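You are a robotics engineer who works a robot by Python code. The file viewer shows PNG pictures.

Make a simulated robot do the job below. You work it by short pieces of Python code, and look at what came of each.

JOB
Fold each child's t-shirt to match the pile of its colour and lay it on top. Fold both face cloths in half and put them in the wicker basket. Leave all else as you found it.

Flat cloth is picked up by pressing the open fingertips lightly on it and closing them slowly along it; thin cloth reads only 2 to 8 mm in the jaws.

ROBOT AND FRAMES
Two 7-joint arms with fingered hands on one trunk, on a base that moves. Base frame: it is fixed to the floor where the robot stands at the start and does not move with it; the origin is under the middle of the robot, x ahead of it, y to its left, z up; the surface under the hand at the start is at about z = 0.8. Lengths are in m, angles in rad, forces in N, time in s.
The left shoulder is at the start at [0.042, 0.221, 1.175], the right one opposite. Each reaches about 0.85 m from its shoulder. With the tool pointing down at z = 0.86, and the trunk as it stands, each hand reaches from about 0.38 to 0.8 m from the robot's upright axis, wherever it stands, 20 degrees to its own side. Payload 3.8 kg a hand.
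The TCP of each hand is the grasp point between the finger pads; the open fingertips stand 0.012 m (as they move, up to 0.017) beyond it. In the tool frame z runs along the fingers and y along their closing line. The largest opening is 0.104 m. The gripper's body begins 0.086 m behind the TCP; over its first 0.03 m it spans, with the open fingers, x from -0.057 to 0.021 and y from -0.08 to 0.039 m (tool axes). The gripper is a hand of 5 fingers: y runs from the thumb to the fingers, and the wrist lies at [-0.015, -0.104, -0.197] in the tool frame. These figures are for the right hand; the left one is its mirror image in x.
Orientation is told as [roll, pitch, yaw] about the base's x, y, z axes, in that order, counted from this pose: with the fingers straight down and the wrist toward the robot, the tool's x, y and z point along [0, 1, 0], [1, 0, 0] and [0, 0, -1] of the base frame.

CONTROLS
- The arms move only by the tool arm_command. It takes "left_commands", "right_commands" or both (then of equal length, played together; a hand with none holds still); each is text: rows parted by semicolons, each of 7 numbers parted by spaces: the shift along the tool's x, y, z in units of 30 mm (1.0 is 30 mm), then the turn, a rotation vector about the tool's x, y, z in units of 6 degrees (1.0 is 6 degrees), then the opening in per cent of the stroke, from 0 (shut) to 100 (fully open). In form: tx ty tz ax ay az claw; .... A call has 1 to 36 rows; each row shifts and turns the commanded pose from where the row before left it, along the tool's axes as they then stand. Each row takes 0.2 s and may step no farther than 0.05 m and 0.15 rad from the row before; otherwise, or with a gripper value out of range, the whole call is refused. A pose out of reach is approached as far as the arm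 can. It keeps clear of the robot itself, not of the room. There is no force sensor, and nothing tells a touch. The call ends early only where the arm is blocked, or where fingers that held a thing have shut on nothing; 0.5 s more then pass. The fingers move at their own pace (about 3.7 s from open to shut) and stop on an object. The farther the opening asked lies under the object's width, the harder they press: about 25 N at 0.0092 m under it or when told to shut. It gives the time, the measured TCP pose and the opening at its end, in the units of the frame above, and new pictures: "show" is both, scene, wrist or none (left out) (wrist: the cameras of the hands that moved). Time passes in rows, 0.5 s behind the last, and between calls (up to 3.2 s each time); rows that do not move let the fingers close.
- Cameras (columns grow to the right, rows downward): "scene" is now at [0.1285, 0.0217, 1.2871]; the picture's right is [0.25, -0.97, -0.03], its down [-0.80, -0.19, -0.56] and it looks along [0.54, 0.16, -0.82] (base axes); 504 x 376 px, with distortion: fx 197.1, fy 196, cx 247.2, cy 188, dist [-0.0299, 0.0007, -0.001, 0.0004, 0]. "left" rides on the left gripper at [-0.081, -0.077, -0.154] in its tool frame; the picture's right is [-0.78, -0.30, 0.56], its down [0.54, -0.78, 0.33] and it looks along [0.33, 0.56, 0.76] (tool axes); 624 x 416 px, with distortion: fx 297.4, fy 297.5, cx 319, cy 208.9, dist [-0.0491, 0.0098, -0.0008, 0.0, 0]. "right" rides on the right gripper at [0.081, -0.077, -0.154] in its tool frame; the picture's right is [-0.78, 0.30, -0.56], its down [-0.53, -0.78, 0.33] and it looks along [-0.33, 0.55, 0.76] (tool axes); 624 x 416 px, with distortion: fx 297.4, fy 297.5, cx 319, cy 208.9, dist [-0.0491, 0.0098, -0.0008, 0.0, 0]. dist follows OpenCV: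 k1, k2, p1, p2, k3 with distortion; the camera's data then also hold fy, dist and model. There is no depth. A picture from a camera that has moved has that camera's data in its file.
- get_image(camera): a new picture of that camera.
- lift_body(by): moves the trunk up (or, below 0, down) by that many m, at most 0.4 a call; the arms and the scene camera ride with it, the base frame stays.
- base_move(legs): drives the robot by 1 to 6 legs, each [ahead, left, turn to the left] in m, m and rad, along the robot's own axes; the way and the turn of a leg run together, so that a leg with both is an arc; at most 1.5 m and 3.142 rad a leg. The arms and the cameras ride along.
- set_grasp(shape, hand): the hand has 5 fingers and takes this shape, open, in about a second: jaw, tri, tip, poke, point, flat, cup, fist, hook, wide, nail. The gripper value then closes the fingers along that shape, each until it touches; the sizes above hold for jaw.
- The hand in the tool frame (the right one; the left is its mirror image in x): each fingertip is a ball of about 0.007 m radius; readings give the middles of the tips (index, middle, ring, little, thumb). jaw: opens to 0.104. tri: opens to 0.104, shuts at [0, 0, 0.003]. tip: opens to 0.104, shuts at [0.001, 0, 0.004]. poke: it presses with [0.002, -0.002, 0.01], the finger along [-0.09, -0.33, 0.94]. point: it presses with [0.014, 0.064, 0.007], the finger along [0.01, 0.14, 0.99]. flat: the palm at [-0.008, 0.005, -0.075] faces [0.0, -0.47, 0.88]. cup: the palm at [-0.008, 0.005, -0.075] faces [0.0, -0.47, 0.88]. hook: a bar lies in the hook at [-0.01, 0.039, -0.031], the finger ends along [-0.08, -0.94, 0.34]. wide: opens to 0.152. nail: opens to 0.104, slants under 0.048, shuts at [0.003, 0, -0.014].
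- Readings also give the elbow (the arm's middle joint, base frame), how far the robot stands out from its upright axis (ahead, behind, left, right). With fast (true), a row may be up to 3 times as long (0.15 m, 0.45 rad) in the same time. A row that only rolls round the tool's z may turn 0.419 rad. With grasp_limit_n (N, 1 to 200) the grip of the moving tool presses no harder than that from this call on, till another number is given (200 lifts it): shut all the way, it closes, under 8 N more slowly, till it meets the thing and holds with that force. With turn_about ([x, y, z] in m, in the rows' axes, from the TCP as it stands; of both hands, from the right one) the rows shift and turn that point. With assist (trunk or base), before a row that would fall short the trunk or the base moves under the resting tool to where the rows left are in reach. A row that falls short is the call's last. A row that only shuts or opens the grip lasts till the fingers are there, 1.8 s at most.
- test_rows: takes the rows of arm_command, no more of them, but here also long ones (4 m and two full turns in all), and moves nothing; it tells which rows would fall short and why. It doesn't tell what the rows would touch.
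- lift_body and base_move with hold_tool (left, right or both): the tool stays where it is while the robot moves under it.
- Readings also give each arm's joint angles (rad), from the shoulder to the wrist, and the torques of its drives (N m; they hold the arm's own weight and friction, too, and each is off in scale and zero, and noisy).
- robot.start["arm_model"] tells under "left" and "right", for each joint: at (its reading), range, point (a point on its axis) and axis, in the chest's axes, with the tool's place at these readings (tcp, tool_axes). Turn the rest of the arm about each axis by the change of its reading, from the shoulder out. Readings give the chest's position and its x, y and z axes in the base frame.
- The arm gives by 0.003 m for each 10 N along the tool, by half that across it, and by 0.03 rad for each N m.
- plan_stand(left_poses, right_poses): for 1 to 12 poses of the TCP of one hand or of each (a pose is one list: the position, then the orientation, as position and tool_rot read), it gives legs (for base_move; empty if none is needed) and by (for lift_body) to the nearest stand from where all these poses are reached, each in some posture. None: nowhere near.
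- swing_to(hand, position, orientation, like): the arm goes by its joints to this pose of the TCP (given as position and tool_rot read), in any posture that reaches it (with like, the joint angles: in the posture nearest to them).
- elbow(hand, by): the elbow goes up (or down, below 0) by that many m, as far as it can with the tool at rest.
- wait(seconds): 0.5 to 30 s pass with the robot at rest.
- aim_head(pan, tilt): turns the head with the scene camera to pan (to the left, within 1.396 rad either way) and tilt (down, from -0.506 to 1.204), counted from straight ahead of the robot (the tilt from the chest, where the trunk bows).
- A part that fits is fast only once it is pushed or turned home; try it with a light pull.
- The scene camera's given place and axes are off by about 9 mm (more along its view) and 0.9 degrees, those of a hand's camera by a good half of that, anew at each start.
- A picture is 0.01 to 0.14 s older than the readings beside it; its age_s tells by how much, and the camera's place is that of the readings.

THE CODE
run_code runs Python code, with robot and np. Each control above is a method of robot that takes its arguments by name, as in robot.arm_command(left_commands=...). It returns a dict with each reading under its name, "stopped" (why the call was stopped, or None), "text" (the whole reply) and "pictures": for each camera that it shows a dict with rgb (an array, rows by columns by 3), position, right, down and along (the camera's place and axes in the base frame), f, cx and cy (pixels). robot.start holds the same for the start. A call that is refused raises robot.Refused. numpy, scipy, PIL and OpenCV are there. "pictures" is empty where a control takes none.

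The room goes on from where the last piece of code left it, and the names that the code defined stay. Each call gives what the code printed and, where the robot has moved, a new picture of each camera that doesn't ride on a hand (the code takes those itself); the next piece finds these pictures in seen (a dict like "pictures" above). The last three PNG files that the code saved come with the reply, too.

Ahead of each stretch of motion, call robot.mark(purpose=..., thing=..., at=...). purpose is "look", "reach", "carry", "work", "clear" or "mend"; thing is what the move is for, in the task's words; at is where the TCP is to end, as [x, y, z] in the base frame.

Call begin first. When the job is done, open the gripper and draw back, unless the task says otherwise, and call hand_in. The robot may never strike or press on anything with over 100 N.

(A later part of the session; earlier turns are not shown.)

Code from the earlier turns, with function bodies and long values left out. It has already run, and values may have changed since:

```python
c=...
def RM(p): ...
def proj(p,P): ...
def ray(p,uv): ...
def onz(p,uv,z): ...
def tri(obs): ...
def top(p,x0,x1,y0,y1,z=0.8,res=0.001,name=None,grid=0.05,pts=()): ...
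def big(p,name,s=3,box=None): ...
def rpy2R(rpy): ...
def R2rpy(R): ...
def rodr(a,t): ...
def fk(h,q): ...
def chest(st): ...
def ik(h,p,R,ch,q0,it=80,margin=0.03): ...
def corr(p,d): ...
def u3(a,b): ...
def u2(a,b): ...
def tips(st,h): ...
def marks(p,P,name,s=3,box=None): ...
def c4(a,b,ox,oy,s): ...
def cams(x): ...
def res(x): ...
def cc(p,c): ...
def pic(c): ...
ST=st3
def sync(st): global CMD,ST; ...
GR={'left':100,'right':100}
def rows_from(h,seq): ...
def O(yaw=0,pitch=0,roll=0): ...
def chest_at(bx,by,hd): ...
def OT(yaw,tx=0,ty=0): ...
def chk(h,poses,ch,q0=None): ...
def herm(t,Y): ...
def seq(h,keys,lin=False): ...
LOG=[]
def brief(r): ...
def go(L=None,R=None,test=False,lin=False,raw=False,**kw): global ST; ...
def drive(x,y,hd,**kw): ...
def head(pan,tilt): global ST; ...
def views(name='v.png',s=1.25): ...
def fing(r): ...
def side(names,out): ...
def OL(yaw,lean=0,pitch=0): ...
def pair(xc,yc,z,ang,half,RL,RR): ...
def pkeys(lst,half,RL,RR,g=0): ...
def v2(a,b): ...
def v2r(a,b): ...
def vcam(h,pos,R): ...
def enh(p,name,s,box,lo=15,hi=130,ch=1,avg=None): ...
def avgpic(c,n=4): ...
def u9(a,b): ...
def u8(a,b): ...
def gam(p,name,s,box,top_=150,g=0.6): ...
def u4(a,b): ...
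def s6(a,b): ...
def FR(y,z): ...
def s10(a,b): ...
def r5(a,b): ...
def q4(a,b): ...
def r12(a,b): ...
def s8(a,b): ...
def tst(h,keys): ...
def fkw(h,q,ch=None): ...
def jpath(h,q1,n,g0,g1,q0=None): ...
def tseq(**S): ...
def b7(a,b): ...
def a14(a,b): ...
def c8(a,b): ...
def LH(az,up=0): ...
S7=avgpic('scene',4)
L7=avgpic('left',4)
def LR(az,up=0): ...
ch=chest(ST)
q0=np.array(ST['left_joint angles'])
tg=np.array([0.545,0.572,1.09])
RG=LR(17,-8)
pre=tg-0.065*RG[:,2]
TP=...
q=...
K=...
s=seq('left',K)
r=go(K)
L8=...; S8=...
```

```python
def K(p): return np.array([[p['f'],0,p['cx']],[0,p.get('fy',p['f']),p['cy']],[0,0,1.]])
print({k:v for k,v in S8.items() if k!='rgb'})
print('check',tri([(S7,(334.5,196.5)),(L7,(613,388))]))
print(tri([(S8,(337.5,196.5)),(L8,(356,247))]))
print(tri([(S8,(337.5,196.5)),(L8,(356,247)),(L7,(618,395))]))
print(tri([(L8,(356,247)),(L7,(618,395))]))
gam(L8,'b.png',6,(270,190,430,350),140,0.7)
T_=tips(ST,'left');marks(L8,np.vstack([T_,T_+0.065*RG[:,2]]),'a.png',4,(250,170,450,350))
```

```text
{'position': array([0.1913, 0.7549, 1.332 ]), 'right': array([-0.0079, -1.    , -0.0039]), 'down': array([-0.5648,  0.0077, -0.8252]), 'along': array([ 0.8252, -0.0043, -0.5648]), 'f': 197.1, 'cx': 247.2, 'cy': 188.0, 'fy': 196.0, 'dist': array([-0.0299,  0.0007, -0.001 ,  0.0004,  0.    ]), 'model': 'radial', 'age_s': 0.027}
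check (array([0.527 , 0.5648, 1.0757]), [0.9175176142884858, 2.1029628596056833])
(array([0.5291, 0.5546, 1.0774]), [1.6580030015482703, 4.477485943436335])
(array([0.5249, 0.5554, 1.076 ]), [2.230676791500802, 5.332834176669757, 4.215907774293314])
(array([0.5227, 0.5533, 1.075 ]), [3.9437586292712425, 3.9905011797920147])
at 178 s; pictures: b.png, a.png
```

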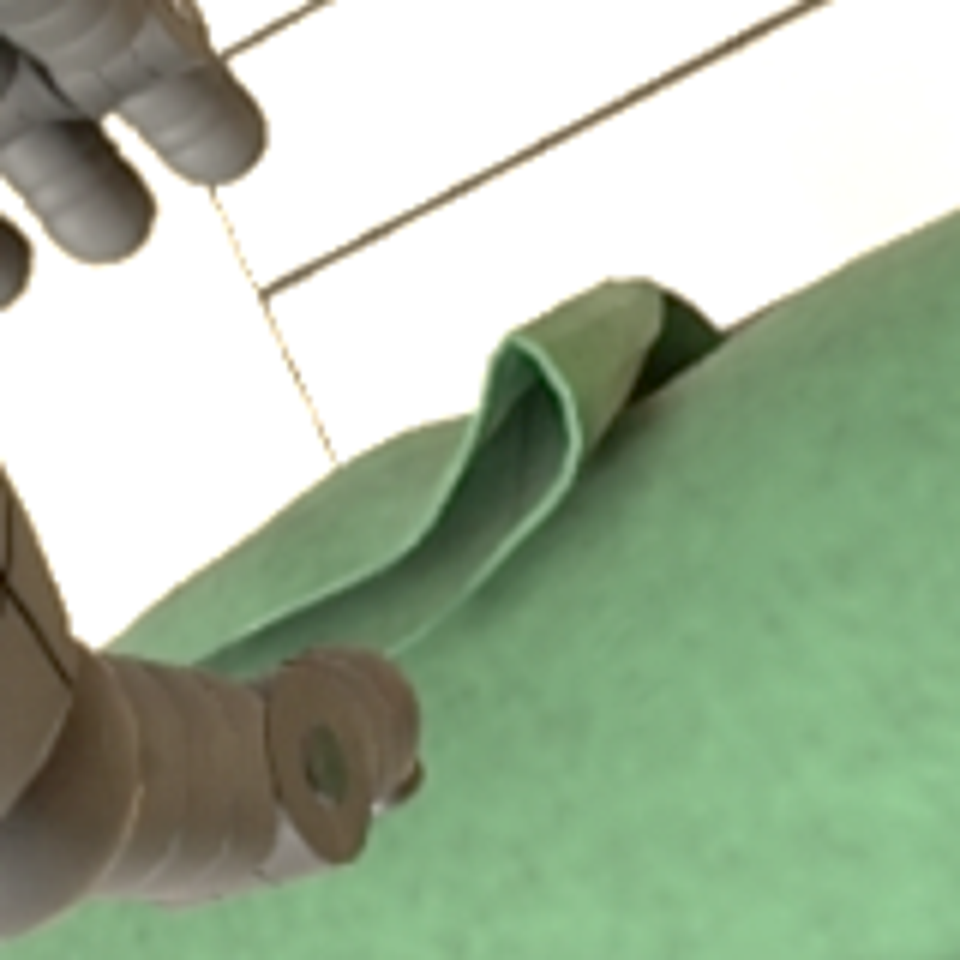

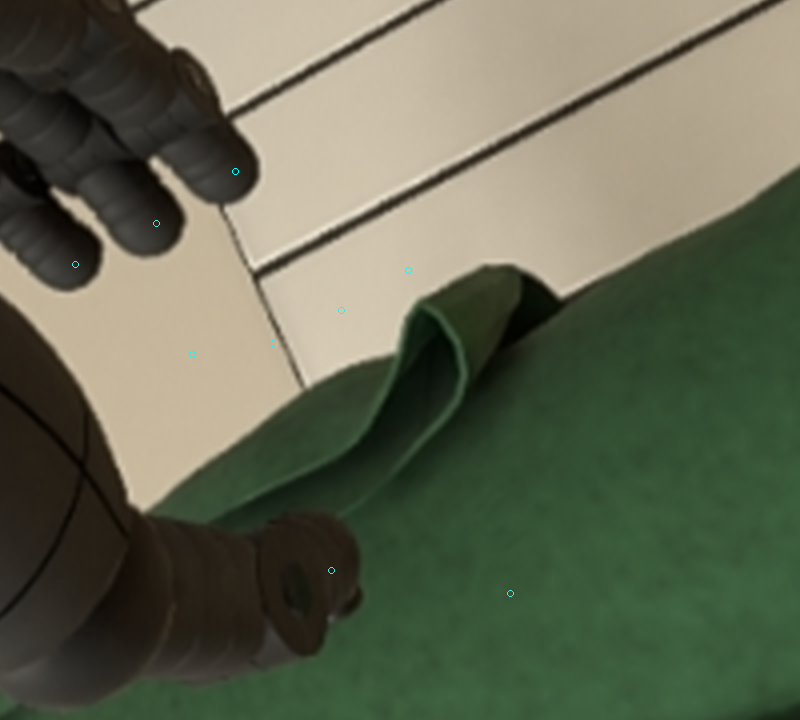

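```python
print(tri([(S8,(330.3,193)),(L8,(365.8,265))]),tri([(S8,(332.5,185.5)),(L8,(338.3,281.7))]))
tg=np.array([0.552,0.564,1.084])
r=go([(3,[0.51,0.555,1.09],RG,48),(7,tg,RG,45)])
if r:
    S9=avgpic('scene',3);L9=avgpic('left',3)
    gam(S9,'a.png',8,(290,150,390,240),150,0.7);gam(L9,'b.png',4,(240,150,460,370),150,0.7)
```

```text
(array([0.5399, 0.568 , 1.079 ]), [1.1026520738586592, 3.0061970149096764]) (array([0.534 , 0.5709, 1.1029]), [1.269607513304773, 3.282636986684661])
t 179.9 stopped: None chest z 1.1799
  left [0.5521 0.5627 1.0838] err mm [ 0.1 -1.3 -0.2] rot err [-0.003  0.004 -0.004] gap 0.047 tipz [1.0705 1.0878 1.1034 1.076 ] elbow [0.37, 0.934, 1.1389]
  right [0.5713 0.6254 1.3514] err mm [ 1.3 -4.6  1.4] rot err [ 0.005  0.001 -0.009] gap 0.0007 tipz [1.3443 1.3426 1.3447 1.3508] elbow [0.2578, 0.622, 1.3932]
at 180 s; pictures: scene, a.png, b.png
```

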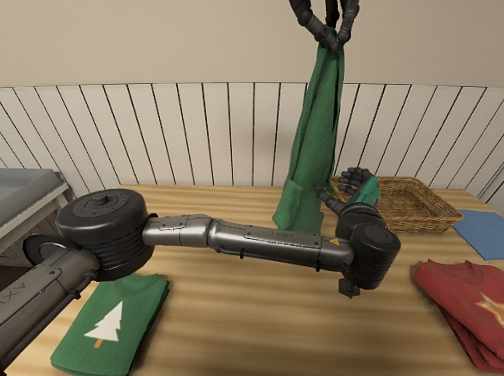

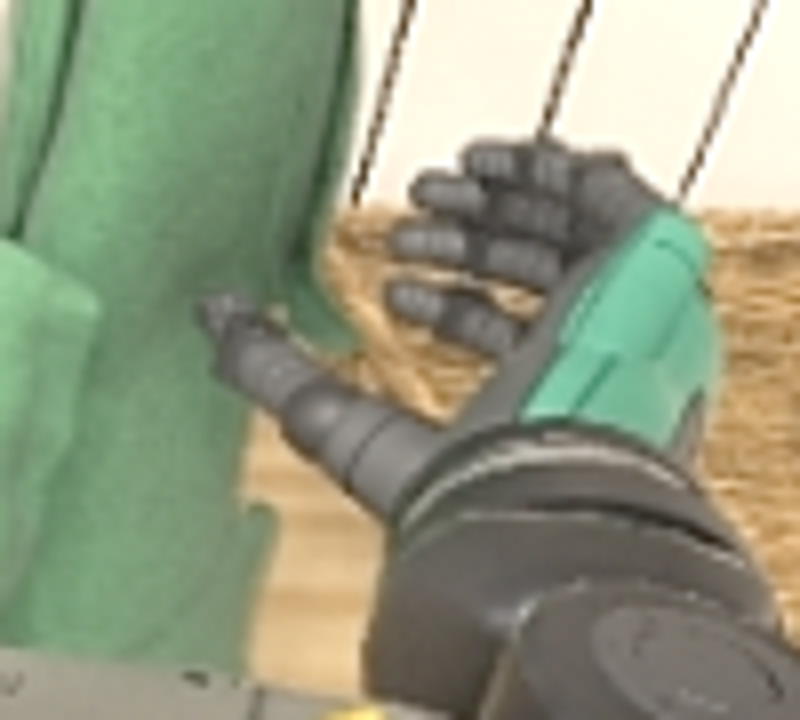

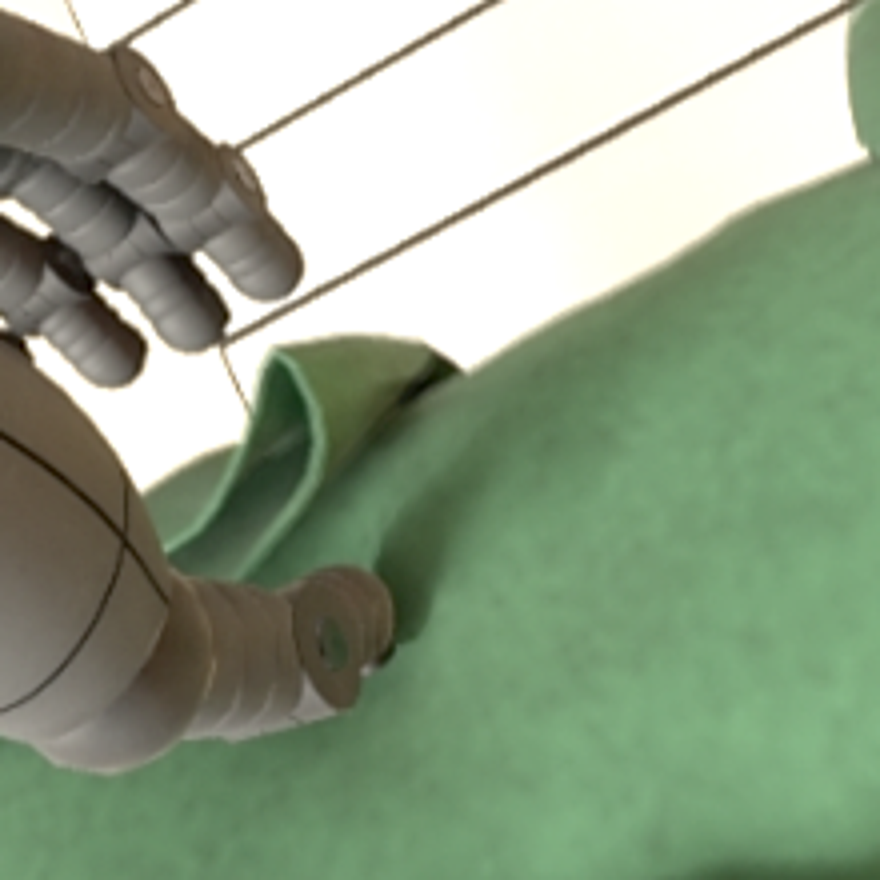

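```python
print('corner',tri([(S9,(334.4,193.1)),(L9,(308.75,238))]))
print('front',tri([(S9,(290+285/8,150+300/8)),(L9,(240+322/4,150+460/4))]))
print('kink',tri([(S9,(290+312/8,150+255/8)),(L9,(240+200/4,150+535/4))]))
print(tips(ST,'left'))
# silhouettes of the body at the thumb's height, before contact
def atz(p,uv,z=1.083):
    d=ray(p,uv)[0];return np.round(d/np.linalg.norm(d[:2]),3)
for nm,p,uv in (('L8 ridge',L8,(270+600/6,190+440/6)),('L8 ridge2',L8,(270+420/6,190+640/6))):
    o=p['position'];d=ray(p,uv)[0]
    print(nm,[np.round(o+d*(x-o[0])/d[0],3) for x in (0.54,0.55,0.56,0.57)])
```

```text
corner (array([0.5439, 0.5549, 1.0764]), [1.5951698276130784, 5.489962678691453])
front (array([0.5598, 0.5705, 1.0813]), [1.5669673242559794, 5.282175915830996])
kink (array([0.5505, 0.5723, 1.1022]), [0.9469553385976631, 3.095511302038927])
[[0.5635 0.5348 1.0775]
 [0.5665 0.5358 1.0948]
 [0.5661 0.5342 1.1104]
 [0.5553 0.5291 1.1278]
 [0.5457 0.5928 1.083 ]]
L8 ridge [array([0.54 , 0.566, 1.077]), array([0.55 , 0.566, 1.078]), array([0.56 , 0.565, 1.08 ]), array([0.57 , 0.564, 1.081])]
L8 ridge2 [array([0.54 , 0.579, 1.11 ]), array([0.55 , 0.579, 1.113]), array([0.56 , 0.579, 1.116]), array([0.57 , 0.579, 1.119])]
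at 180 s; pictures: none, as the robot has not moved
```

```python
def plane(p,a,b):
    n=np.cross(ray(p,a)[0],ray(p,b)[0]);n/=np.linalg.norm(n);return n,n@p['position']
n1,d1=plane(L7,(540+480/8,320+480/8),(540+630/8,320+600/8))
n2,d2=plane(L8,(270+515/6,190+335/6),(270+620/6,190+282/6))
n3,d3=plane(L9,(240+275/4,150+352/4),(240+400/4,150+340/4))
for a,b in ((n1,n2),(n1,n3),(n2,n3)):
    v=np.cross(a,b);print(np.round(v/np.linalg.norm(v)*np.sign(v[0]),2),round(np.linalg.norm(v),2))
r=LOG[-1];print(r['left_fingertips'])
for r in LOG:
    if r['left_finger_gap']<0.035: print(r['left_finger_gap'],np.round(r['left_fingertips'],3).tolist())
```

```text
[ 0.89 -0.12 -0.44] 1.0
[ 0.9   0.07 -0.43] 0.94
[ 0.99 -0.13  0.06] 0.36
[[-0.0059, 0.03, 0.0038], [0.0117, 0.0299, 0.0044], [0.027, 0.0314, 0.0013], [0.0425, 0.0332, -0.0129], [-0.0004, -0.0307, 0.0027]]
0.0081 [[-0.006, 0.013, 0.004], [0.011, 0.012, 0.003], [0.027, 0.007, -0.0], [0.043, 0.01, -0.012], [-0.002, -0.002, -0.001]]
0.007 [[-0.004, 0.013, 0.005], [0.011, 0.011, 0.003], [0.027, 0.006, -0.0], [0.043, 0.01, -0.012], [-0.0, -0.001, 0.0]]
0.007 [[-0.004, 0.013, 0.005], [0.011, 0.011, 0.003], [0.027, 0.006, -0.0], [0.043, 0.01, -0.012], [-0.0, -0.001, 0.0]]
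0.0059 [[-0.001, 0.01, 0.003], [0.011, 0.006, 0.002], [0.026, 0.005, 0.0], [0.042, 0.007, -0.012], [0.001, -0.003, -0.001]]
0.0059 [[-0.002, 0.01, 0.003], [0.011, 0.006, 0.002], [0.026, 0.005, 0.0], [0.042, 0.006, -0.012], [0.001, -0.003, -0.001]]
0.0059 [[-0.002, 0.01, 0.003], [0.011, 0.006, 0.002], [0.026, 0.005, 0.0], [0.042, 0.006, -0.012], [0.001, -0.003, -0.001]]
0.0059 [[-0.002, 0.01, 0.003], [0.011, 0.006, 0.002], [0.026, 0.005, 0.0], [0.042, 0.006, -0.012], [0.001, -0.003, -0.001]]
0.0059 [[-0.002, 0.01, 0.003], [0.011, 0.006, 0.002], [0.026, 0.005, 0.0], [0.042, 0.006, -0.012], [0.001, -0.003, -0.001]]
0.0059 [[-0.002, 0.01, 0.003], [0.011, 0.006, 0.002], [0.026, 0.005, 0.0], [0.042, 0.006, -0.012], [0.001, -0.003, -0.001]]
0.0133 [[-0.008, 0.015, 0.004], [0.011, 0.013, 0.004], [0.028, 0.011, 0.001], [0.042, 0.013, -0.011], [-0.002, -0.003, -0.002]]
0.0085 [[-0.006, 0.014, 0.004], [0.011, 0.013, 0.004], [0.028, 0.007, 0.001], [0.041, 0.011, -0.012], [-0.002, -0.002, 0.001]]
0.0081 [[-0.007, 0.015, 0.005], [0.011, 0.014, 0.005], [0.028, 0.007, 0.001], [0.042, 0.009, -0.012], [-0.002, -0.0, 0.0]]
0.0081 [[-0.007, 0.015, 0.005], [0.011, 0.014, 0.005], [0.028, 0.007, 0.001], [0.042, 0.009, -0.012], [-0.002, -0.0, 0.0]]
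0.0063 [[-0.006, 0.012, 0.004], [0.012, 0.011, 0.003], [0.027, 0.007, 0.0], [0.042, 0.009, -0.012], [-0.002, -0.002, 0.0]]
0.0041 [[-0.009, 0.012, 0.004], [0.01, 0.009, 0.003], [0.027, 0.005, 0.001], [0.042, 0.006, -0.012], [-0.003, 0.0, 0.0]]
0.0041 [[-0.009, 0.012, 0.004], [0.01, 0.009, 0.003], [0.027, 0.005, 0.001], [0.042, 0.006, -0.012], [-0.003, 0.0, 0.0]]
0.0041 [[-0.009, 0.012, 0.004], [0.01, 0.009, 0.003], [0.027, 0.005, 0.001], [0.042, 0.006, -0.012], [-0.003, 0.0, 0.0]]
0.0041 [[-0.009, 0.012, 0.004], [0.01, 0.009, 0.003], [0.027, 0.005, 0.001], [0.042, 0.006, -0.012], [-0.003, 0.0, 0.0]]
0.0041 [[-0.009, 0.012, 0.004], [0.01, 0.009, 0.003], [0.027, 0.005, 0.001], [0.042, 0.006, -0.012], [-0.003, 0.0, 0.0]]
0.0326 [[-0.006, 0.023, 0.005], [0.011, 0.023, 0.004], [0.027, 0.024, -0.001], [0.042, 0.026, -0.013], [0.0, -0.024, 0.003]]
at 180 s; pictures: none, as the robot has not moved
```

```python
RG2=LR(28,-8)
def tcp_from_thumb(th,R,g): return np.array(th)-R@np.array([0,-(0.0075+0.052*g/100),0.003])+np.array([0,0.0013,0])
KK=[(3,tcp_from_thumb([0.523,0.587,1.081],RG,40),LR(22,-8),40),
    (6,tcp_from_thumb([0.529,0.576,1.079],RG2,33),RG2,33),
    (10,tcp_from_thumb([0.548,0.572,1.078],RG2,30),RG2,30)]
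robot.mark(purpose='reach',thing="green child's t-shirt (free hem corner)",at=[0.55,0.56,1.08])
r=go(KK)
if r:
    S9=avgpic('scene',3);L9=avgpic('left',3);print(tips(ST,'left'))
    gam(S9,'a.png',8,(290,150,390,240),150,0.7);gam(L9,'b.png',4,(240,150,460,370),150,0.7)
```

```text
t 182.9 stopped: None chest z 1.1795
  left [0.5558 0.5507 1.0779] err mm [-0.4 -0.8 -0.5] rot err [-0.006  0.007 -0.005] gap 0.0326 tipz [1.0639 1.0816 1.0982 1.071 ] elbow [0.3561, 0.8819, 1.1269]
  right [0.5714 0.6255 1.3513] err mm [ 1.4 -4.5  1.3] rot err [ 0.005  0.001 -0.009] gap 0.0007 tipz [1.3442 1.3425 1.3446 1.3507] elbow [0.2579, 0.6221, 1.3921]
[[0.5683 0.5325 1.0709]
 [0.5713 0.5333 1.0886]
 [0.5695 0.5325 1.1052]
 [0.5622 0.5258 1.1209]
 [0.5473 0.5731 1.078 ]]
at 184 s; pictures: scene, a.png, b.png
```

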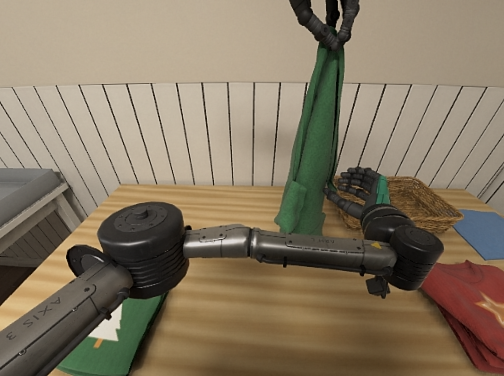

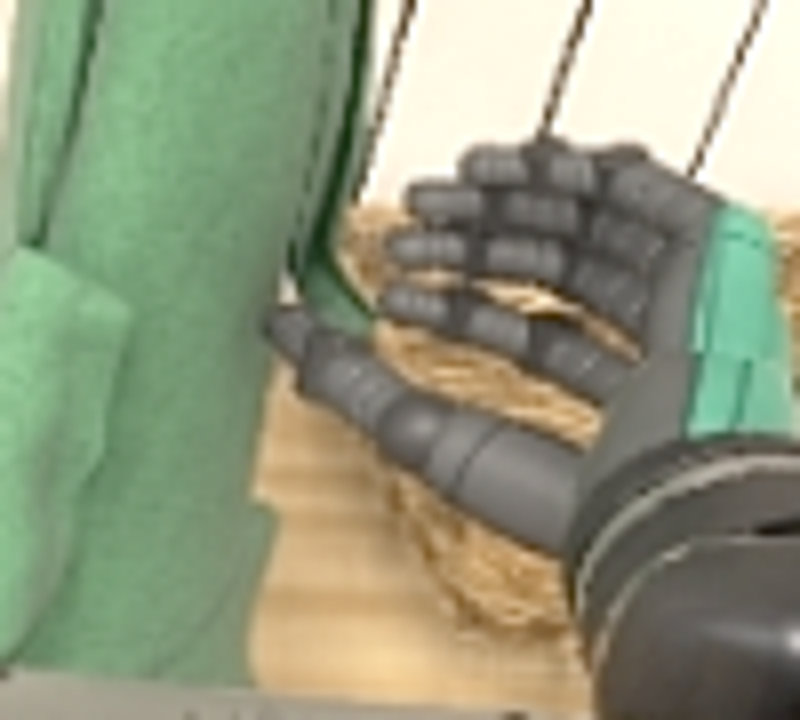

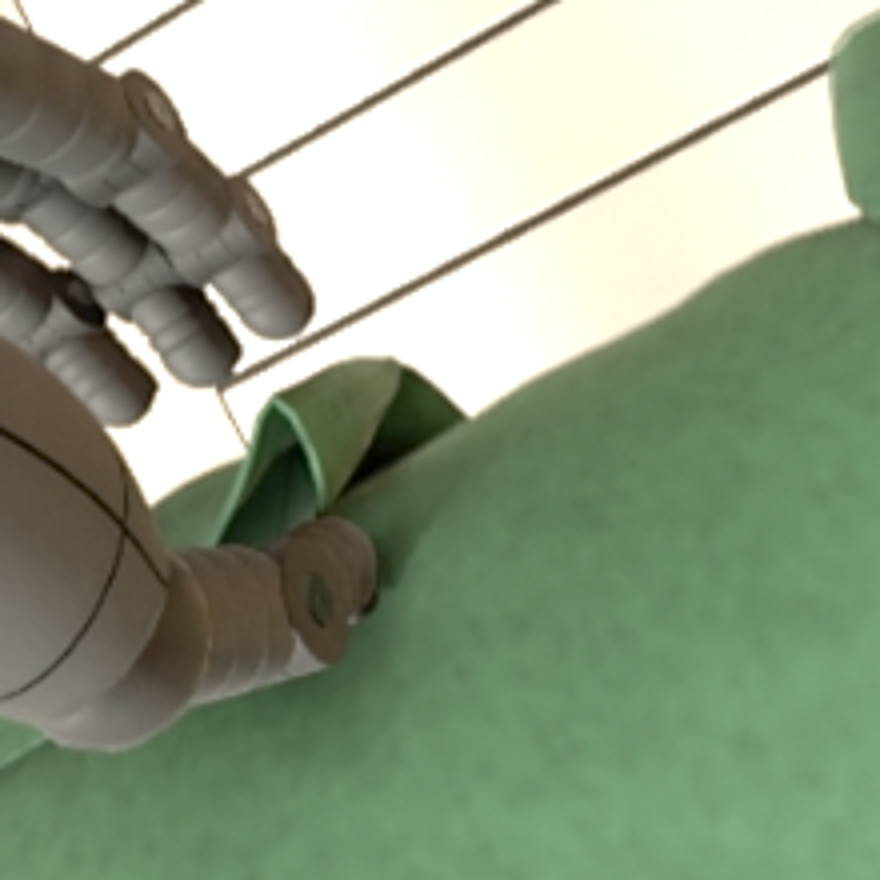

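```python
Rn=rpy2R(ST['left_tool_rot']);pn=np.array(ST['left_position'])
for nm,a,b in (('corner',(290+378/8,150+322/8),(240+275/4,150+400/4)),('front',(290+297/8,150+285/8),(240+322/4,150+505/4)),
               ('thumb',(290+283/8,150+322/8),(240+345/4,150+575/4)),('index',(290+398/8,150+300/8),(240+280/4,150+300/4))):
    X,e=tri([(S9,a),(L9,b)]);print(nm,X,e,'tool',np.round(Rn.T@(X-pn),4))
print(ST['left_fingertips'])
```

```text
corner [0.5553 0.546  1.076 ] [0.8388872474438755, 2.8432348422412628] tool [-0.0023  0.004  -0.0023]
front [0.5682 0.5654 1.0808] [1.0920902217257393, 3.612929080944071] tool [ 0.0055 -0.0073  0.0172]
thumb [0.5533 0.5745 1.0779] [0.8420512858330647, 2.9923357372578647] tool [ 0.0014 -0.0223  0.0088]
index [0.572  0.5318 1.0722] [1.1128018169075993, 3.5556054766623997] tool [-0.0048  0.0243  0.0064]
[[-0.0066, 0.0219, 0.0036], [0.0114, 0.0226, 0.004], [0.0275, 0.0226, -0.0004], [0.0416, 0.0251, -0.0122], [0.0006, -0.0238, 0.0029]]
at 184 s; pictures: none, as the robot has not moved
```

```python
p0=CMD['left'][0].copy()
r=go([(4,p0+np.array([0.002,-0.017,0.0]),LR(33,-8),30),(5,None,None,None)])
if r:
    S9=avgpic('scene',3);L9=avgpic('left',3);print(tips(ST,'left'))
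    gam(S9,'a.png',8,(290,150,390,240),150,0.7);gam(L9,'b.png',4,(240,150,460,370),150,0.7)
```

```text
t 184.8 stopped: None chest z 1.1795
  left [0.5579 0.5329 1.0781] err mm [-0.3 -1.6 -0.3] rot err [-0.005  0.    -0.003] gap 0.0329 tipz [1.0652 1.0819 1.0985 1.0712] elbow [0.341, 0.846, 1.127]
  right [0.5712 0.6252 1.3514] err mm [ 1.2 -4.8  1.4] rot err [ 0.005  0.001 -0.009] gap 0.0007 tipz [1.3443 1.3426 1.3447 1.3508] elbow [0.2589, 0.6219, 1.392]
[[0.5733 0.5162 1.0722]
 [0.5748 0.517  1.0889]
 [0.573  0.5159 1.1055]
 [0.5662 0.5086 1.1211]
 [0.5475 0.5545 1.0782]]
at 185 s; pictures: scene, a.png, b.png
```

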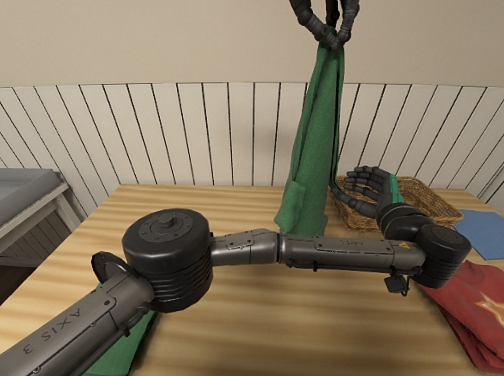

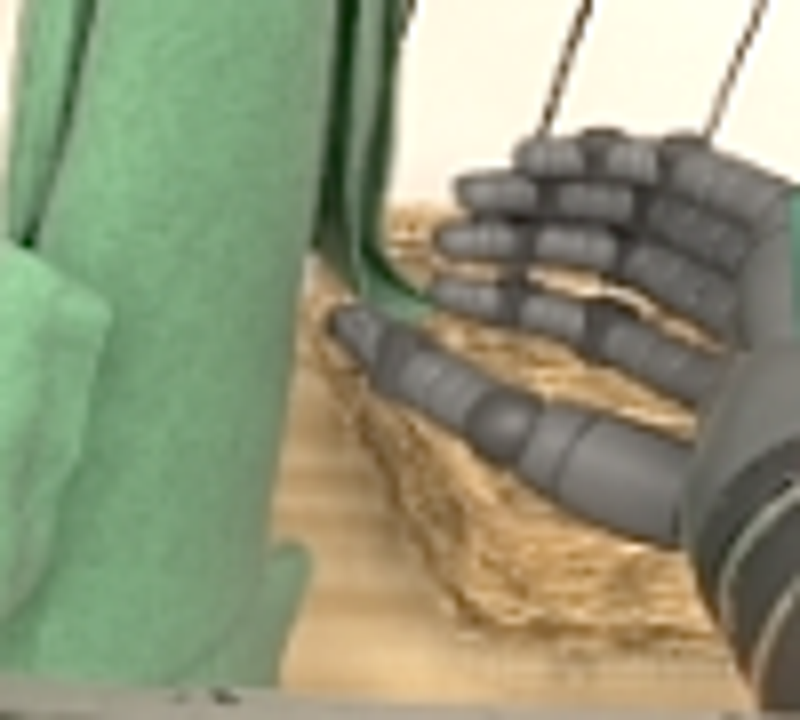

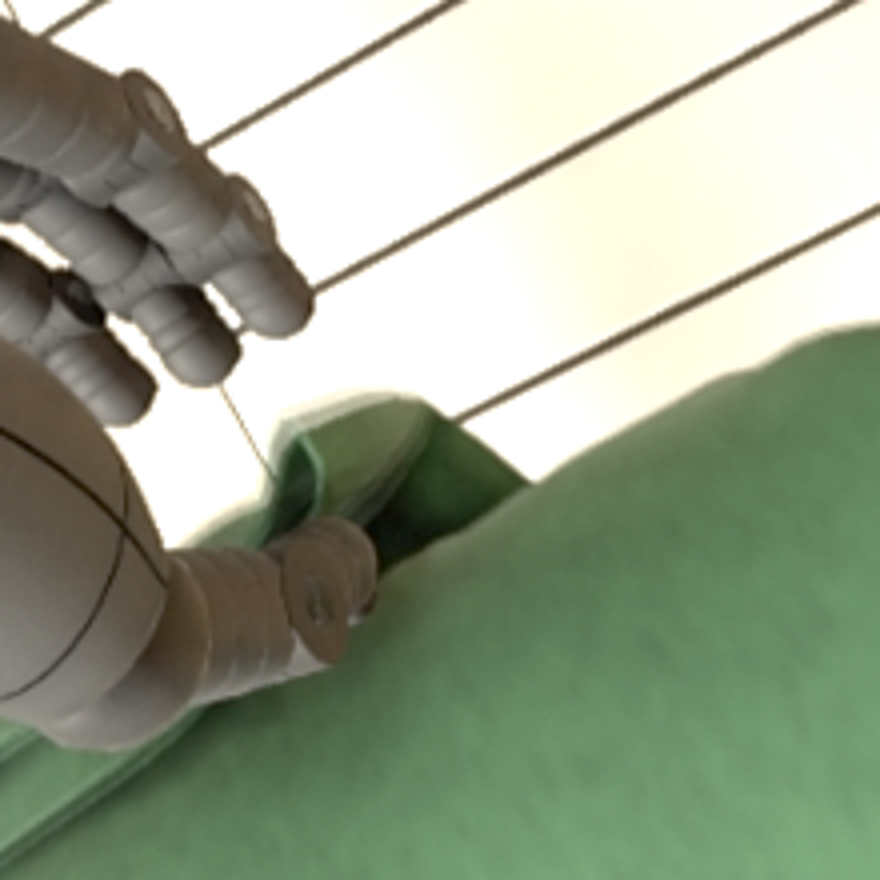

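```python
S9=avgpic('scene',2);L9=avgpic('left',2)
gam(S9,'a.png',8,(290,150,390,240),150,0.7);gam(L9,'b.png',4,(240,150,460,370),150,0.7)
R9=pic('right');gam(R9,'c.png',2,(0,0,624,416),170,0.8)
```

```text
at 187 s; pictures: a.png, b.png, c.png
```

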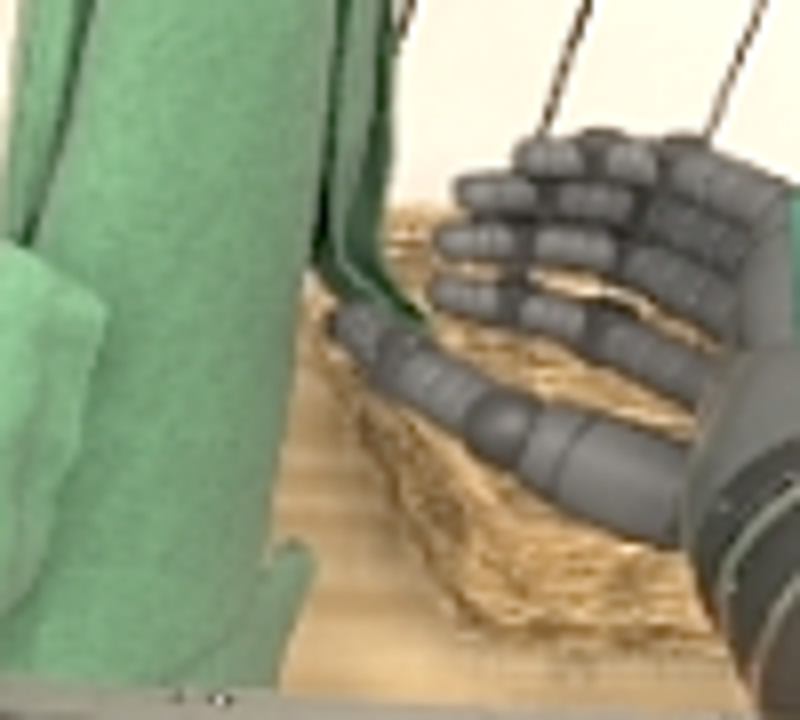

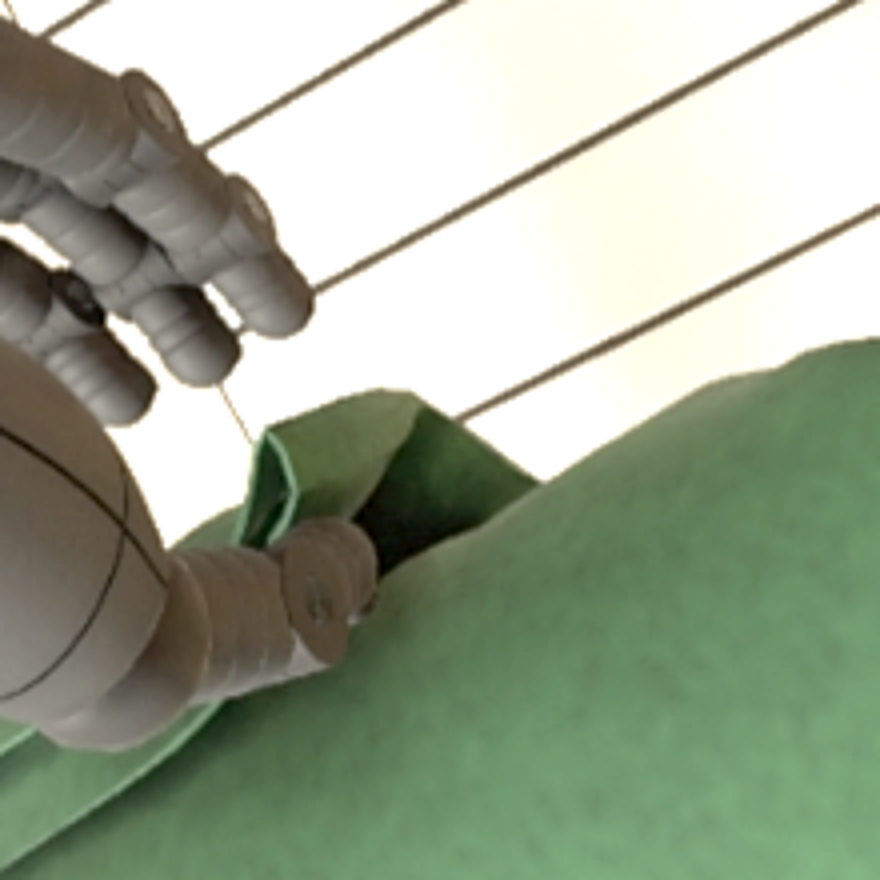

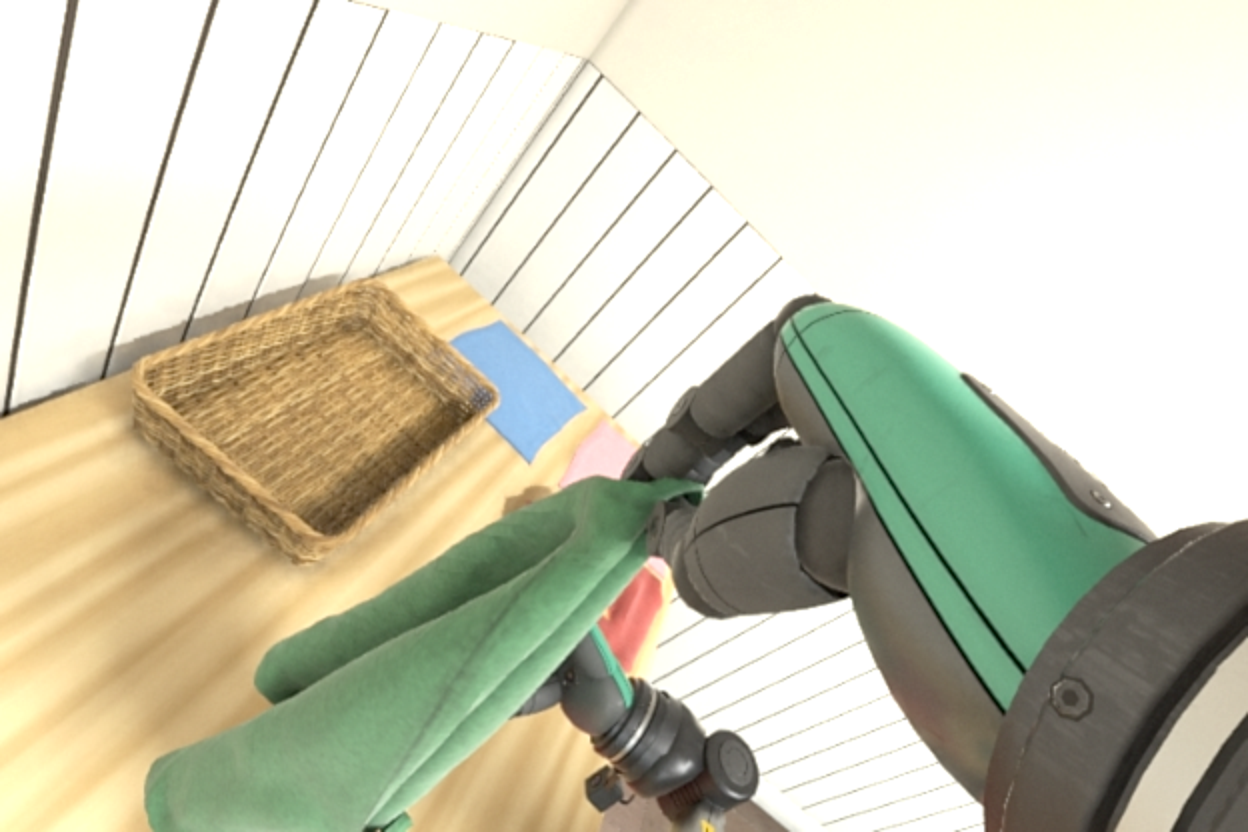

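```python
Rn=rpy2R(ST['left_tool_rot']);pn=np.array(ST['left_position'])
for nm,a,b in (('corner',(290+432/8,150+335/8),(240+268/4,150+428/4)),('front',(290+372/8,150+292/8),(240+296/4,150+495/4)),
               ('thumb',(290+345/8,150+322/8),(240+345/4,150+575/4)),('index',(290+447/8,150+295/8),(240+280/4,150+300/4))):
    X,e=tri([(S9,a),(L9,b)]);print(nm,X,e,'tool',np.round(Rn.T@(X-pn),4))
```

```text
corner [0.5491 0.5322 1.0762] [1.1737394686679634, 4.104499900837026] tool [-0.0029 -0.0042 -0.0074]
front [0.5628 0.5455 1.0821] [1.2392061501843896, 4.123525896757559] tool [ 0.0056 -0.0079  0.0103]
thumb [0.5527 0.5572 1.0783] [0.7661501947811825, 2.7061409502566676] tool [ 0.0016 -0.0233  0.0086]
index [0.5745 0.5163 1.0725] [1.0122806725991322, 3.2525129695786035] tool [-0.005   0.0229  0.0057]
at 187 s; pictures: none, as the robot has not moved
```

```python
p0=CMD['left'][0].copy()
r=go([(3,p0+np.array([0.011,0.005,0.001]),LR(31,-8),26),(9,p0+np.array([0.011,0.009,0.001]),None,0),(11,None,None,0)],lin=True)
if r:
    S9=avgpic('scene',2);L9=avgpic('left',2);print(ST['left_fingertips'])
    gam(S9,'a.png',8,(290,150,390,240),150,0.7);gam(L9,'b.png',4,(240,150,460,370),150,0.7)
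```

```text
t 190.0 stopped: None chest z 1.1795
  left [0.5683 0.542  1.079 ] err mm [-0.9 -1.5 -0.4] rot err [-0.005  0.001 -0.   ] gap 0.0052 tipz [1.0661 1.0834 1.0996 1.0717] elbow [0.348, 0.862, 1.127]
  right [0.5713 0.6255 1.3514] err mm [ 1.3 -4.5  1.4] rot err [ 0.005  0.001 -0.009] gap 0.0007 tipz [1.3443 1.3426 1.3447 1.3508] elbow [0.2589, 0.6219, 1.392]
[[-0.0055, 0.0126, 0.0038], [0.0117, 0.0048, 0.0017], [0.0281, 0.0049, 0.0013], [0.0423, 0.0071, -0.0115], [-0.0003, -0.0006, 0.0]]
at 190 s; pictures: scene, a.png, b.png
```

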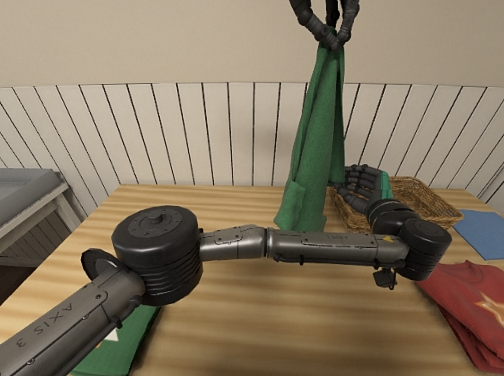

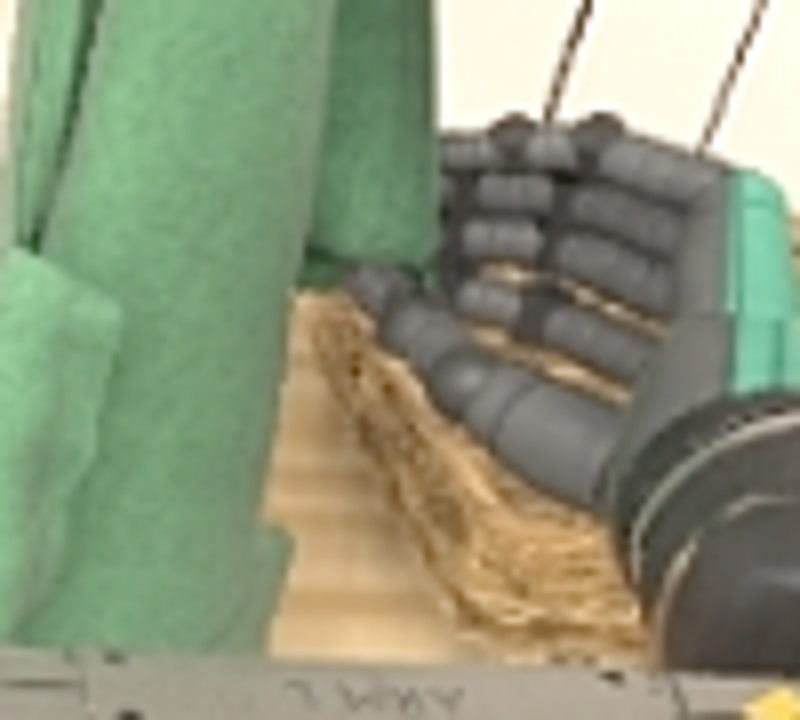

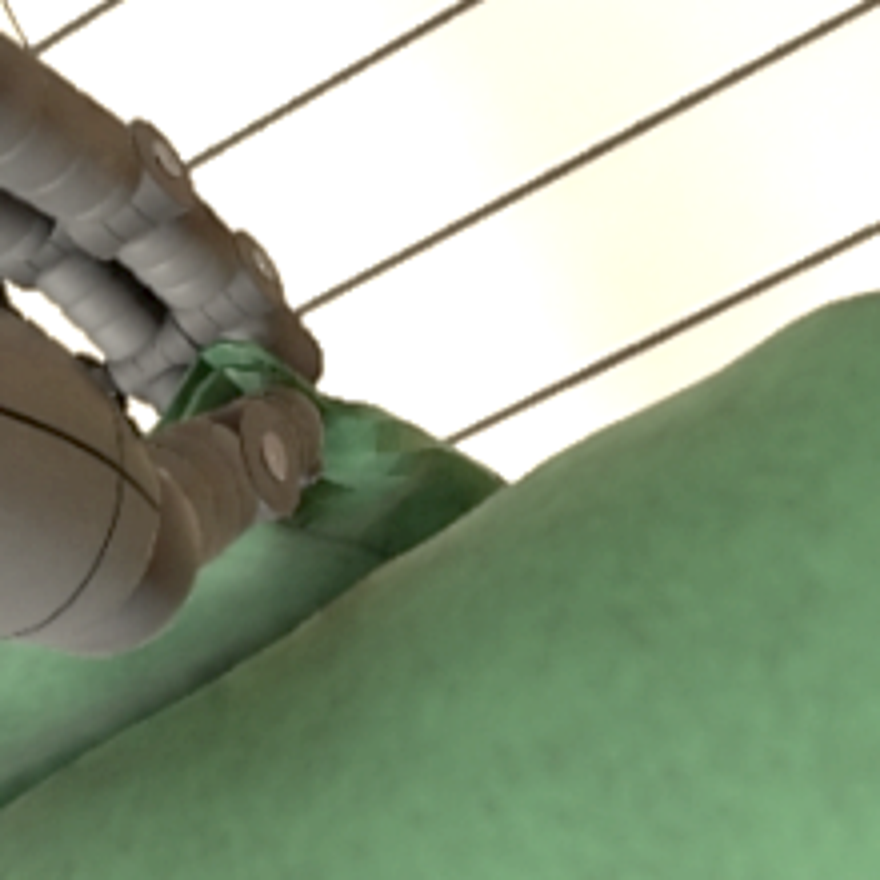

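```python
sync(ST);GR['left']=0;GR['right']=0
ch=chest(ST)
def segd(a,b,c,d):
    A=np.linspace(a,b,12);B=np.linspace(c,d,12);return np.linalg.norm(A[:,None]-B[None],axis=2).min()
def sim2(SL,SR,every=3,ch_=None,qL=None,qR=None):
    ch_=ch_ or chest(ST)
    qL=np.array(ST['left_joint angles']) if qL is None else qL;qR=np.array(ST['right_joint angles']) if qR is None else qR
    for i,(a,b) in enumerate(zip(SL,SR)):
        qL,eL,PL=ik('left',a[0],a[1],ch_,qL);qR,eR,PR=ik('right',b[0],b[1],ch_,qR)
        if i%every==every-1 or i==len(SL)-1:
            sl=[(PL[3],PL[5]),(PL[5],a[0])];sr=[(PR[1],PR[3]),(PR[3],PR[5]),(PR[5],b[0])]
            dm=min(segd(*x,*y) for x in sl for y in sr)
            print(i+1,'d %.3f clr %.2f'%(np.linalg.norm(a[0]-b[0]),dm),'L',np.round(qL,1),'%.3f'%eL,'R',np.round(qR,1),'%.3f'%eR,'wL',np.round(PL[5],2),'wR',np.round(PR[5],2))
    return qL,qR
def rel(pr,az,el,d):
    a,e=np.radians([az,el]);return np.array(pr)+d*np.array([np.cos(a)*np.cos(e),np.sin(a)*np.cos(e),np.sin(e)])
pR=[np.array(v) for v in ([0.595,0.67,1.335],[0.625,0.77,1.325],[0.65,0.885,1.32])]
RRs=[OT(-80,15,0),OT(-82,33,25),OT(-85,45,48)]
KR=[(8,pR[0],RRs[0],0),(16,pR[1],RRs[1],0),(24,pR[2],RRs[2],0)]
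KL=[(8,rel(pR[0],205,-55,0.272),LR(5,-12),0),(16,rel(pR[1],178,-28,0.268),LR(-30,-15),0),(24,rel(pR[2],168,0,0.265),LR(-65,-18),0)]
# lay-down
def hem(c,az,z,half=0.1325):
    v=np.array([np.cos(np.radians(az)),np.sin(np.radians(az)),0]);c=np.array([c[0],c[1],z]);return c+half*v,c-half*v
l1,r1=hem((0.495,0.72),169,1.09);l2,r2=hem((0.455,0.47),170,0.835)
KL2=KL+[(36,l1,LR(-55,-35),0),(48,l2,LR(-45,-55),0)];KR2=KR+[(36,r1,OT(-85,38,45),0),(48,r2,OT(-85,20,35),0)]
_=sim2(seq('left',KL2),seq('right',KR2))
go(KL,KR,test=True)
```

```text
3 d 0.275 clr 0.21 L [ 1.5 -0.1 -1.6  1.7 -0.  -1.5  0.1] 0.000 R [ 2.7 -0.2 -2.5  0.7  2.  -2.   1.7] 0.000 wL [0.32 0.58 1.13] wR [0.52 0.78 1.51]
6 d 0.271 clr 0.19 L [ 1.5  0.  -1.5  2.   0.  -1.5  0. ] 0.000 R [ 2.7 -0.2 -2.5  0.7  2.1 -1.9  1.8] 0.000 wL [0.27 0.65 1.15] wR [0.51 0.77 1.51]
9 d 0.272 clr 0.21 L [ 1.5  0.3 -1.5  2.3  0.1 -1.4 -0. ] 0.000 R [ 2.7 -0.1 -2.4  0.8  2.1 -1.8  1.9] 0.000 wL [0.25 0.72 1.18] wR [0.51 0.77 1.52]
12 d 0.271 clr 0.27 L [ 1.5  0.6 -1.3  2.5  0.5 -1.1 -0.2] 0.028 R [ 2.7 -0.1 -2.4  0.9  2.2 -1.7  2.1] 0.000 wL [0.27 0.8  1.22] wR [0.5  0.77 1.51]
15 d 0.270 clr 0.27 L [ 1.6  1.1 -1.1  2.5  1.5 -0.6 -1. ] 0.046 R [ 2.7 -0.1 -2.3  1.   2.2 -1.5  2.3] 0.000 wL [0.31 0.93 1.28] wR [0.49 0.78 1.5 ]
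18 d 0.262 clr 0.24 L [ 1.5  1.5 -0.9  2.5  2.6 -0.6 -2. ] 0.000 R [ 2.7 -0.1 -2.3  1.   2.2 -1.4  2.4] 0.000 wL [0.31 1.02 1.3 ] wR [0.48 0.8  1.49]
21 d 0.260 clr 0.21 L [ 1.2  1.5 -0.4  2.1  2.8 -1.2 -2.2] 0.000 R [ 2.7 -0.2 -2.2  0.9  2.2 -1.2  2.6] 0.000 wL [0.36 1.11 1.36] wR [0.48 0.83 1.48]
24 d 0.265 clr 0.19 L [ 1.3  1.2 -0.4  1.8  2.8 -1.5 -2.1] 0.000 R [ 2.7 -0.1 -2.2  1.   2.2 -1.   2.7] 0.000 wL [0.41 1.15 1.4 ] wR [0.48 0.83 1.45]
27 d 0.265 clr 0.19 L [ 1.3  1.2 -0.5  1.9  2.8 -1.5 -2.1] 0.000 R [ 2.7 -0.1 -2.3  1.2  2.2 -1.   2.7] 0.000 wL [0.4  1.13 1.38] wR [0.48 0.81 1.43]
30 d 0.265 clr 0.20 L [ 1.2  1.3 -0.5  2.1  2.7 -1.3 -2. ] 0.000 R [ 2.7  0.  -2.4  1.5  2.2 -0.8  2.8] 0.000 wL [0.39 1.07 1.34] wR [0.48 0.76 1.38]
33 d 0.265 clr 0.20 L [ 1.2  1.2 -0.7  2.3  2.4 -1.1 -1.9] 0.000 R [ 2.8  0.2 -2.5  1.7  2.  -0.6  2.9] 0.000 wL [0.38 1.   1.27] wR [0.48 0.7  1.31]
36 d 0.265 clr 0.21 L [ 1.2  1.  -0.9  2.4  2.1 -0.9 -1.7] 0.000 R [ 2.7  0.4 -2.5  1.9  1.8 -0.6  3. ] 0.009 wL [0.36 0.93 1.22] wR [0.48 0.64 1.25]
39 d 0.265 clr 0.22 L [ 1.2  0.8 -1.2  2.3  1.7 -0.8 -1.4] 0.000 R [ 2.5  0.6 -2.5  1.9  1.5 -0.7  3. ] 0.003 wL [0.35 0.86 1.16] wR [0.48 0.58 1.19]
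42 d 0.265 clr 0.22 L [ 1.2  0.5 -1.4  2.2  1.3 -0.8 -1.2] 0.000 R [ 2.3  0.8 -2.5  1.9  1.3 -0.7  2.8] 0.000 wL [0.34 0.77 1.09] wR [0.48 0.52 1.13]
45 d 0.265 clr 0.23 L [ 1.1  0.3 -1.5  1.9  1.1 -0.7 -1. ] 0.000 R [ 2.2  1.  -2.5  1.9  1.3 -0.7  2.6] 0.000 wL [0.33 0.69 1.04] wR [0.48 0.46 1.07]
48 d 0.265 clr 0.24 L [ 1.1  0.1 -1.6  1.7  1.  -0.8 -1. ] 0.000 R [ 2.1  1.  -2.5  1.7  1.3 -0.7  2.5] 0.000 wL [0.33 0.64 1.01] wR [0.49 0.42 1.04]
left hand would fall short: row 12, 13, 14, 15, 16, 17, 18, 19, 20, 21, 22, 23, 24 (row 12: joint 4 at its end (1 is at the shoulder); short by 0.026 m and 0.07 rad; another posture of the arm reaches the last pose; with assist the robot looks for a place from which the rows are in reach)
left fingertips at the last pose, as now bent (base frame): [[0.381, 0.933, 1.317], [0.388, 0.933, 1.332], [0.39, 0.929, 1.348], [0.385, 0.935, 1.366], [0.392, 0.94, 1.322]]
right fingertips at the last pose, as now bent (base frame): [[0.653, 0.885, 1.321], [0.651, 0.883, 1.301], [0.632, 0.89, 1.301], [0.614, 0.884, 1.294], [0.643, 0.88, 1.311]]
at 190 s; pictures: scene
```

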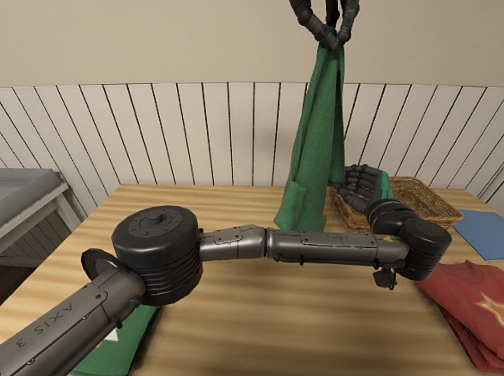

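```python
pR=[np.array(v) for v in ([0.61,0.655,1.33],[0.65,0.76,1.32],[0.66,0.88,1.315])]
RRs=[OT(-80,22,0),OT(-80,42,25),OT(-80,48,42)]
KR=[(8,pR[0],RRs[0],0),(16,pR[1],RRs[1],0),(24,pR[2],RRs[2],0)]
KL=[(8,rel(pR[0],208,-57,0.272),LR(-12,-24),0),(16,rel(pR[1],180,-30,0.268),LR(-52,-38),0),(24,rel(pR[2],168,0,0.265),LR(-55,-35),0)]
l1,r1=hem((0.50,0.72),169,1.09);l2,r2=hem((0.46,0.47),170,0.835)
KL2=KL+[(35,l1,LR(-52,-45),0),(46,l2,LR(-45,-58),0)];KR2=KR+[(35,r1,OT(-80,38,32),0),(46,r2,OT(-82,20,28),0)]
_=sim2(seq('left',KL2),seq('right',KR2))
go(KL,KR,test=True)
SL,SR=seq('left',KL2),seq('right',KR2)
print(tseq(left=SL[1::2],right=SR[1::2]))
```

```text
3 d 0.275 clr 0.22 L [ 1.5 -0.1 -1.5  1.7  0.1 -1.4  0. ] 0.000 R [ 2.7 -0.2 -2.5  0.8  2.  -1.9  1.7] 0.000 wL [0.33 0.6  1.15] wR [0.51 0.77 1.5 ]
6 d 0.271 clr 0.23 L [ 1.5  0.2 -1.4  2.   0.3 -1.2 -0.1] 0.000 R [ 2.7 -0.1 -2.5  0.9  2.  -1.8  1.9] 0.000 wL [0.32 0.68 1.18] wR [0.51 0.76 1.5 ]
9 d 0.272 clr 0.26 L [ 1.5  0.4 -1.4  2.2  0.6 -0.9 -0.3] 0.000 R [ 2.8 -0.1 -2.4  1.   2.1 -1.7  2.1] 0.000 wL [0.34 0.75 1.21] wR [0.5  0.75 1.5 ]
12 d 0.271 clr 0.26 L [ 1.7  0.7 -1.3  2.2  1.4 -0.7 -0.8] 0.000 R [ 2.8 -0.  -2.4  1.1  2.1 -1.5  2.2] 0.000 wL [0.36 0.83 1.25] wR [0.5  0.76 1.49]
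15 d 0.269 clr 0.23 L [ 1.6  0.9 -1.1  2.2  2.1 -0.9 -1.5] 0.000 R [ 2.8 -0.  -2.3  1.1  2.1 -1.3  2.4] 0.000 wL [0.4  0.92 1.3 ] wR [0.49 0.78 1.47]
18 d 0.261 clr 0.21 L [ 1.6  1.1 -1.   2.1  2.4 -1.2 -1.7] 0.000 R [ 2.7 -0.1 -2.3  1.1  2.1 -1.2  2.6] 0.000 wL [0.41 0.99 1.35] wR [0.48 0.8  1.46]
21 d 0.258 clr 0.18 L [ 1.7  1.2 -0.8  1.9  2.6 -1.4 -1.8] 0.000 R [ 2.7 -0.2 -2.3  1.   2.1 -1.2  2.6] 0.000 wL [0.4  1.08 1.41] wR [0.48 0.84 1.45]
24 d 0.265 clr 0.17 L [ 1.7  1.2 -0.8  1.8  2.7 -1.6 -1.8] 0.000 R [ 2.7 -0.2 -2.3  1.   2.1 -1.   2.7] 0.000 wL [0.4  1.12 1.44] wR [0.48 0.85 1.44]
27 d 0.269 clr 0.18 L [ 1.7  1.2 -0.8  1.9  2.6 -1.5 -1.8] 0.000 R [ 2.7 -0.1 -2.3  1.1  2.1 -1.   2.7] 0.000 wL [0.39 1.09 1.42] wR [0.48 0.83 1.42]
30 d 0.268 clr 0.18 L [ 1.6  1.2 -0.9  2.1  2.6 -1.3 -1.8] 0.000 R [ 2.7 -0.  -2.4  1.4  2.  -0.9  2.8] 0.000 wL [0.39 1.03 1.36] wR [0.48 0.79 1.36]
33 d 0.266 clr 0.18 L [ 1.5  1.1 -1.1  2.3  2.3 -1.1 -1.7] 0.000 R [ 2.8  0.1 -2.5  1.7  1.9 -0.8  2.9] 0.000 wL [0.38 0.96 1.28] wR [0.47 0.73 1.29]
36 d 0.265 clr 0.20 L [ 1.5  0.9 -1.3  2.3  2.  -0.9 -1.5] 0.000 R [ 2.6  0.3 -2.5  1.8  1.7 -0.8  3. ] 0.009 wL [0.37 0.89 1.22] wR [0.48 0.67 1.24]
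39 d 0.265 clr 0.20 L [ 1.5  0.7 -1.5  2.2  1.6 -0.7 -1.2] 0.000 R [ 2.5  0.6 -2.5  1.9  1.3 -0.8  3. ] 0.004 wL [0.36 0.8  1.15] wR [0.48 0.59 1.16]
42 d 0.265 clr 0.21 L [ 1.4  0.3 -1.7  2.   1.3 -0.6 -1. ] 0.000 R [ 2.3  0.8 -2.5  1.9  1.1 -0.8  2.8] 0.000 wL [0.35 0.71 1.07] wR [0.48 0.52 1.09]
45 d 0.265 clr 0.22 L [ 1.3  0.1 -1.7  1.7  1.2 -0.6 -0.9] 0.000 R [ 2.1  0.9 -2.5  1.8  1.1 -0.8  2.6] 0.000 wL [0.34 0.65 1.02] wR [0.49 0.46 1.04]
46 d 0.265 clr 0.22 L [ 1.3  0.  -1.7  1.7  1.2 -0.6 -0.9] 0.000 R [ 2.1  0.9 -2.5  1.8  1.2 -0.8  2.6] 0.000 wL [0.34 0.63 1.01] wR [0.49 0.45 1.03]
in reach
every row is in reach
at 190 s; pictures: scene
```

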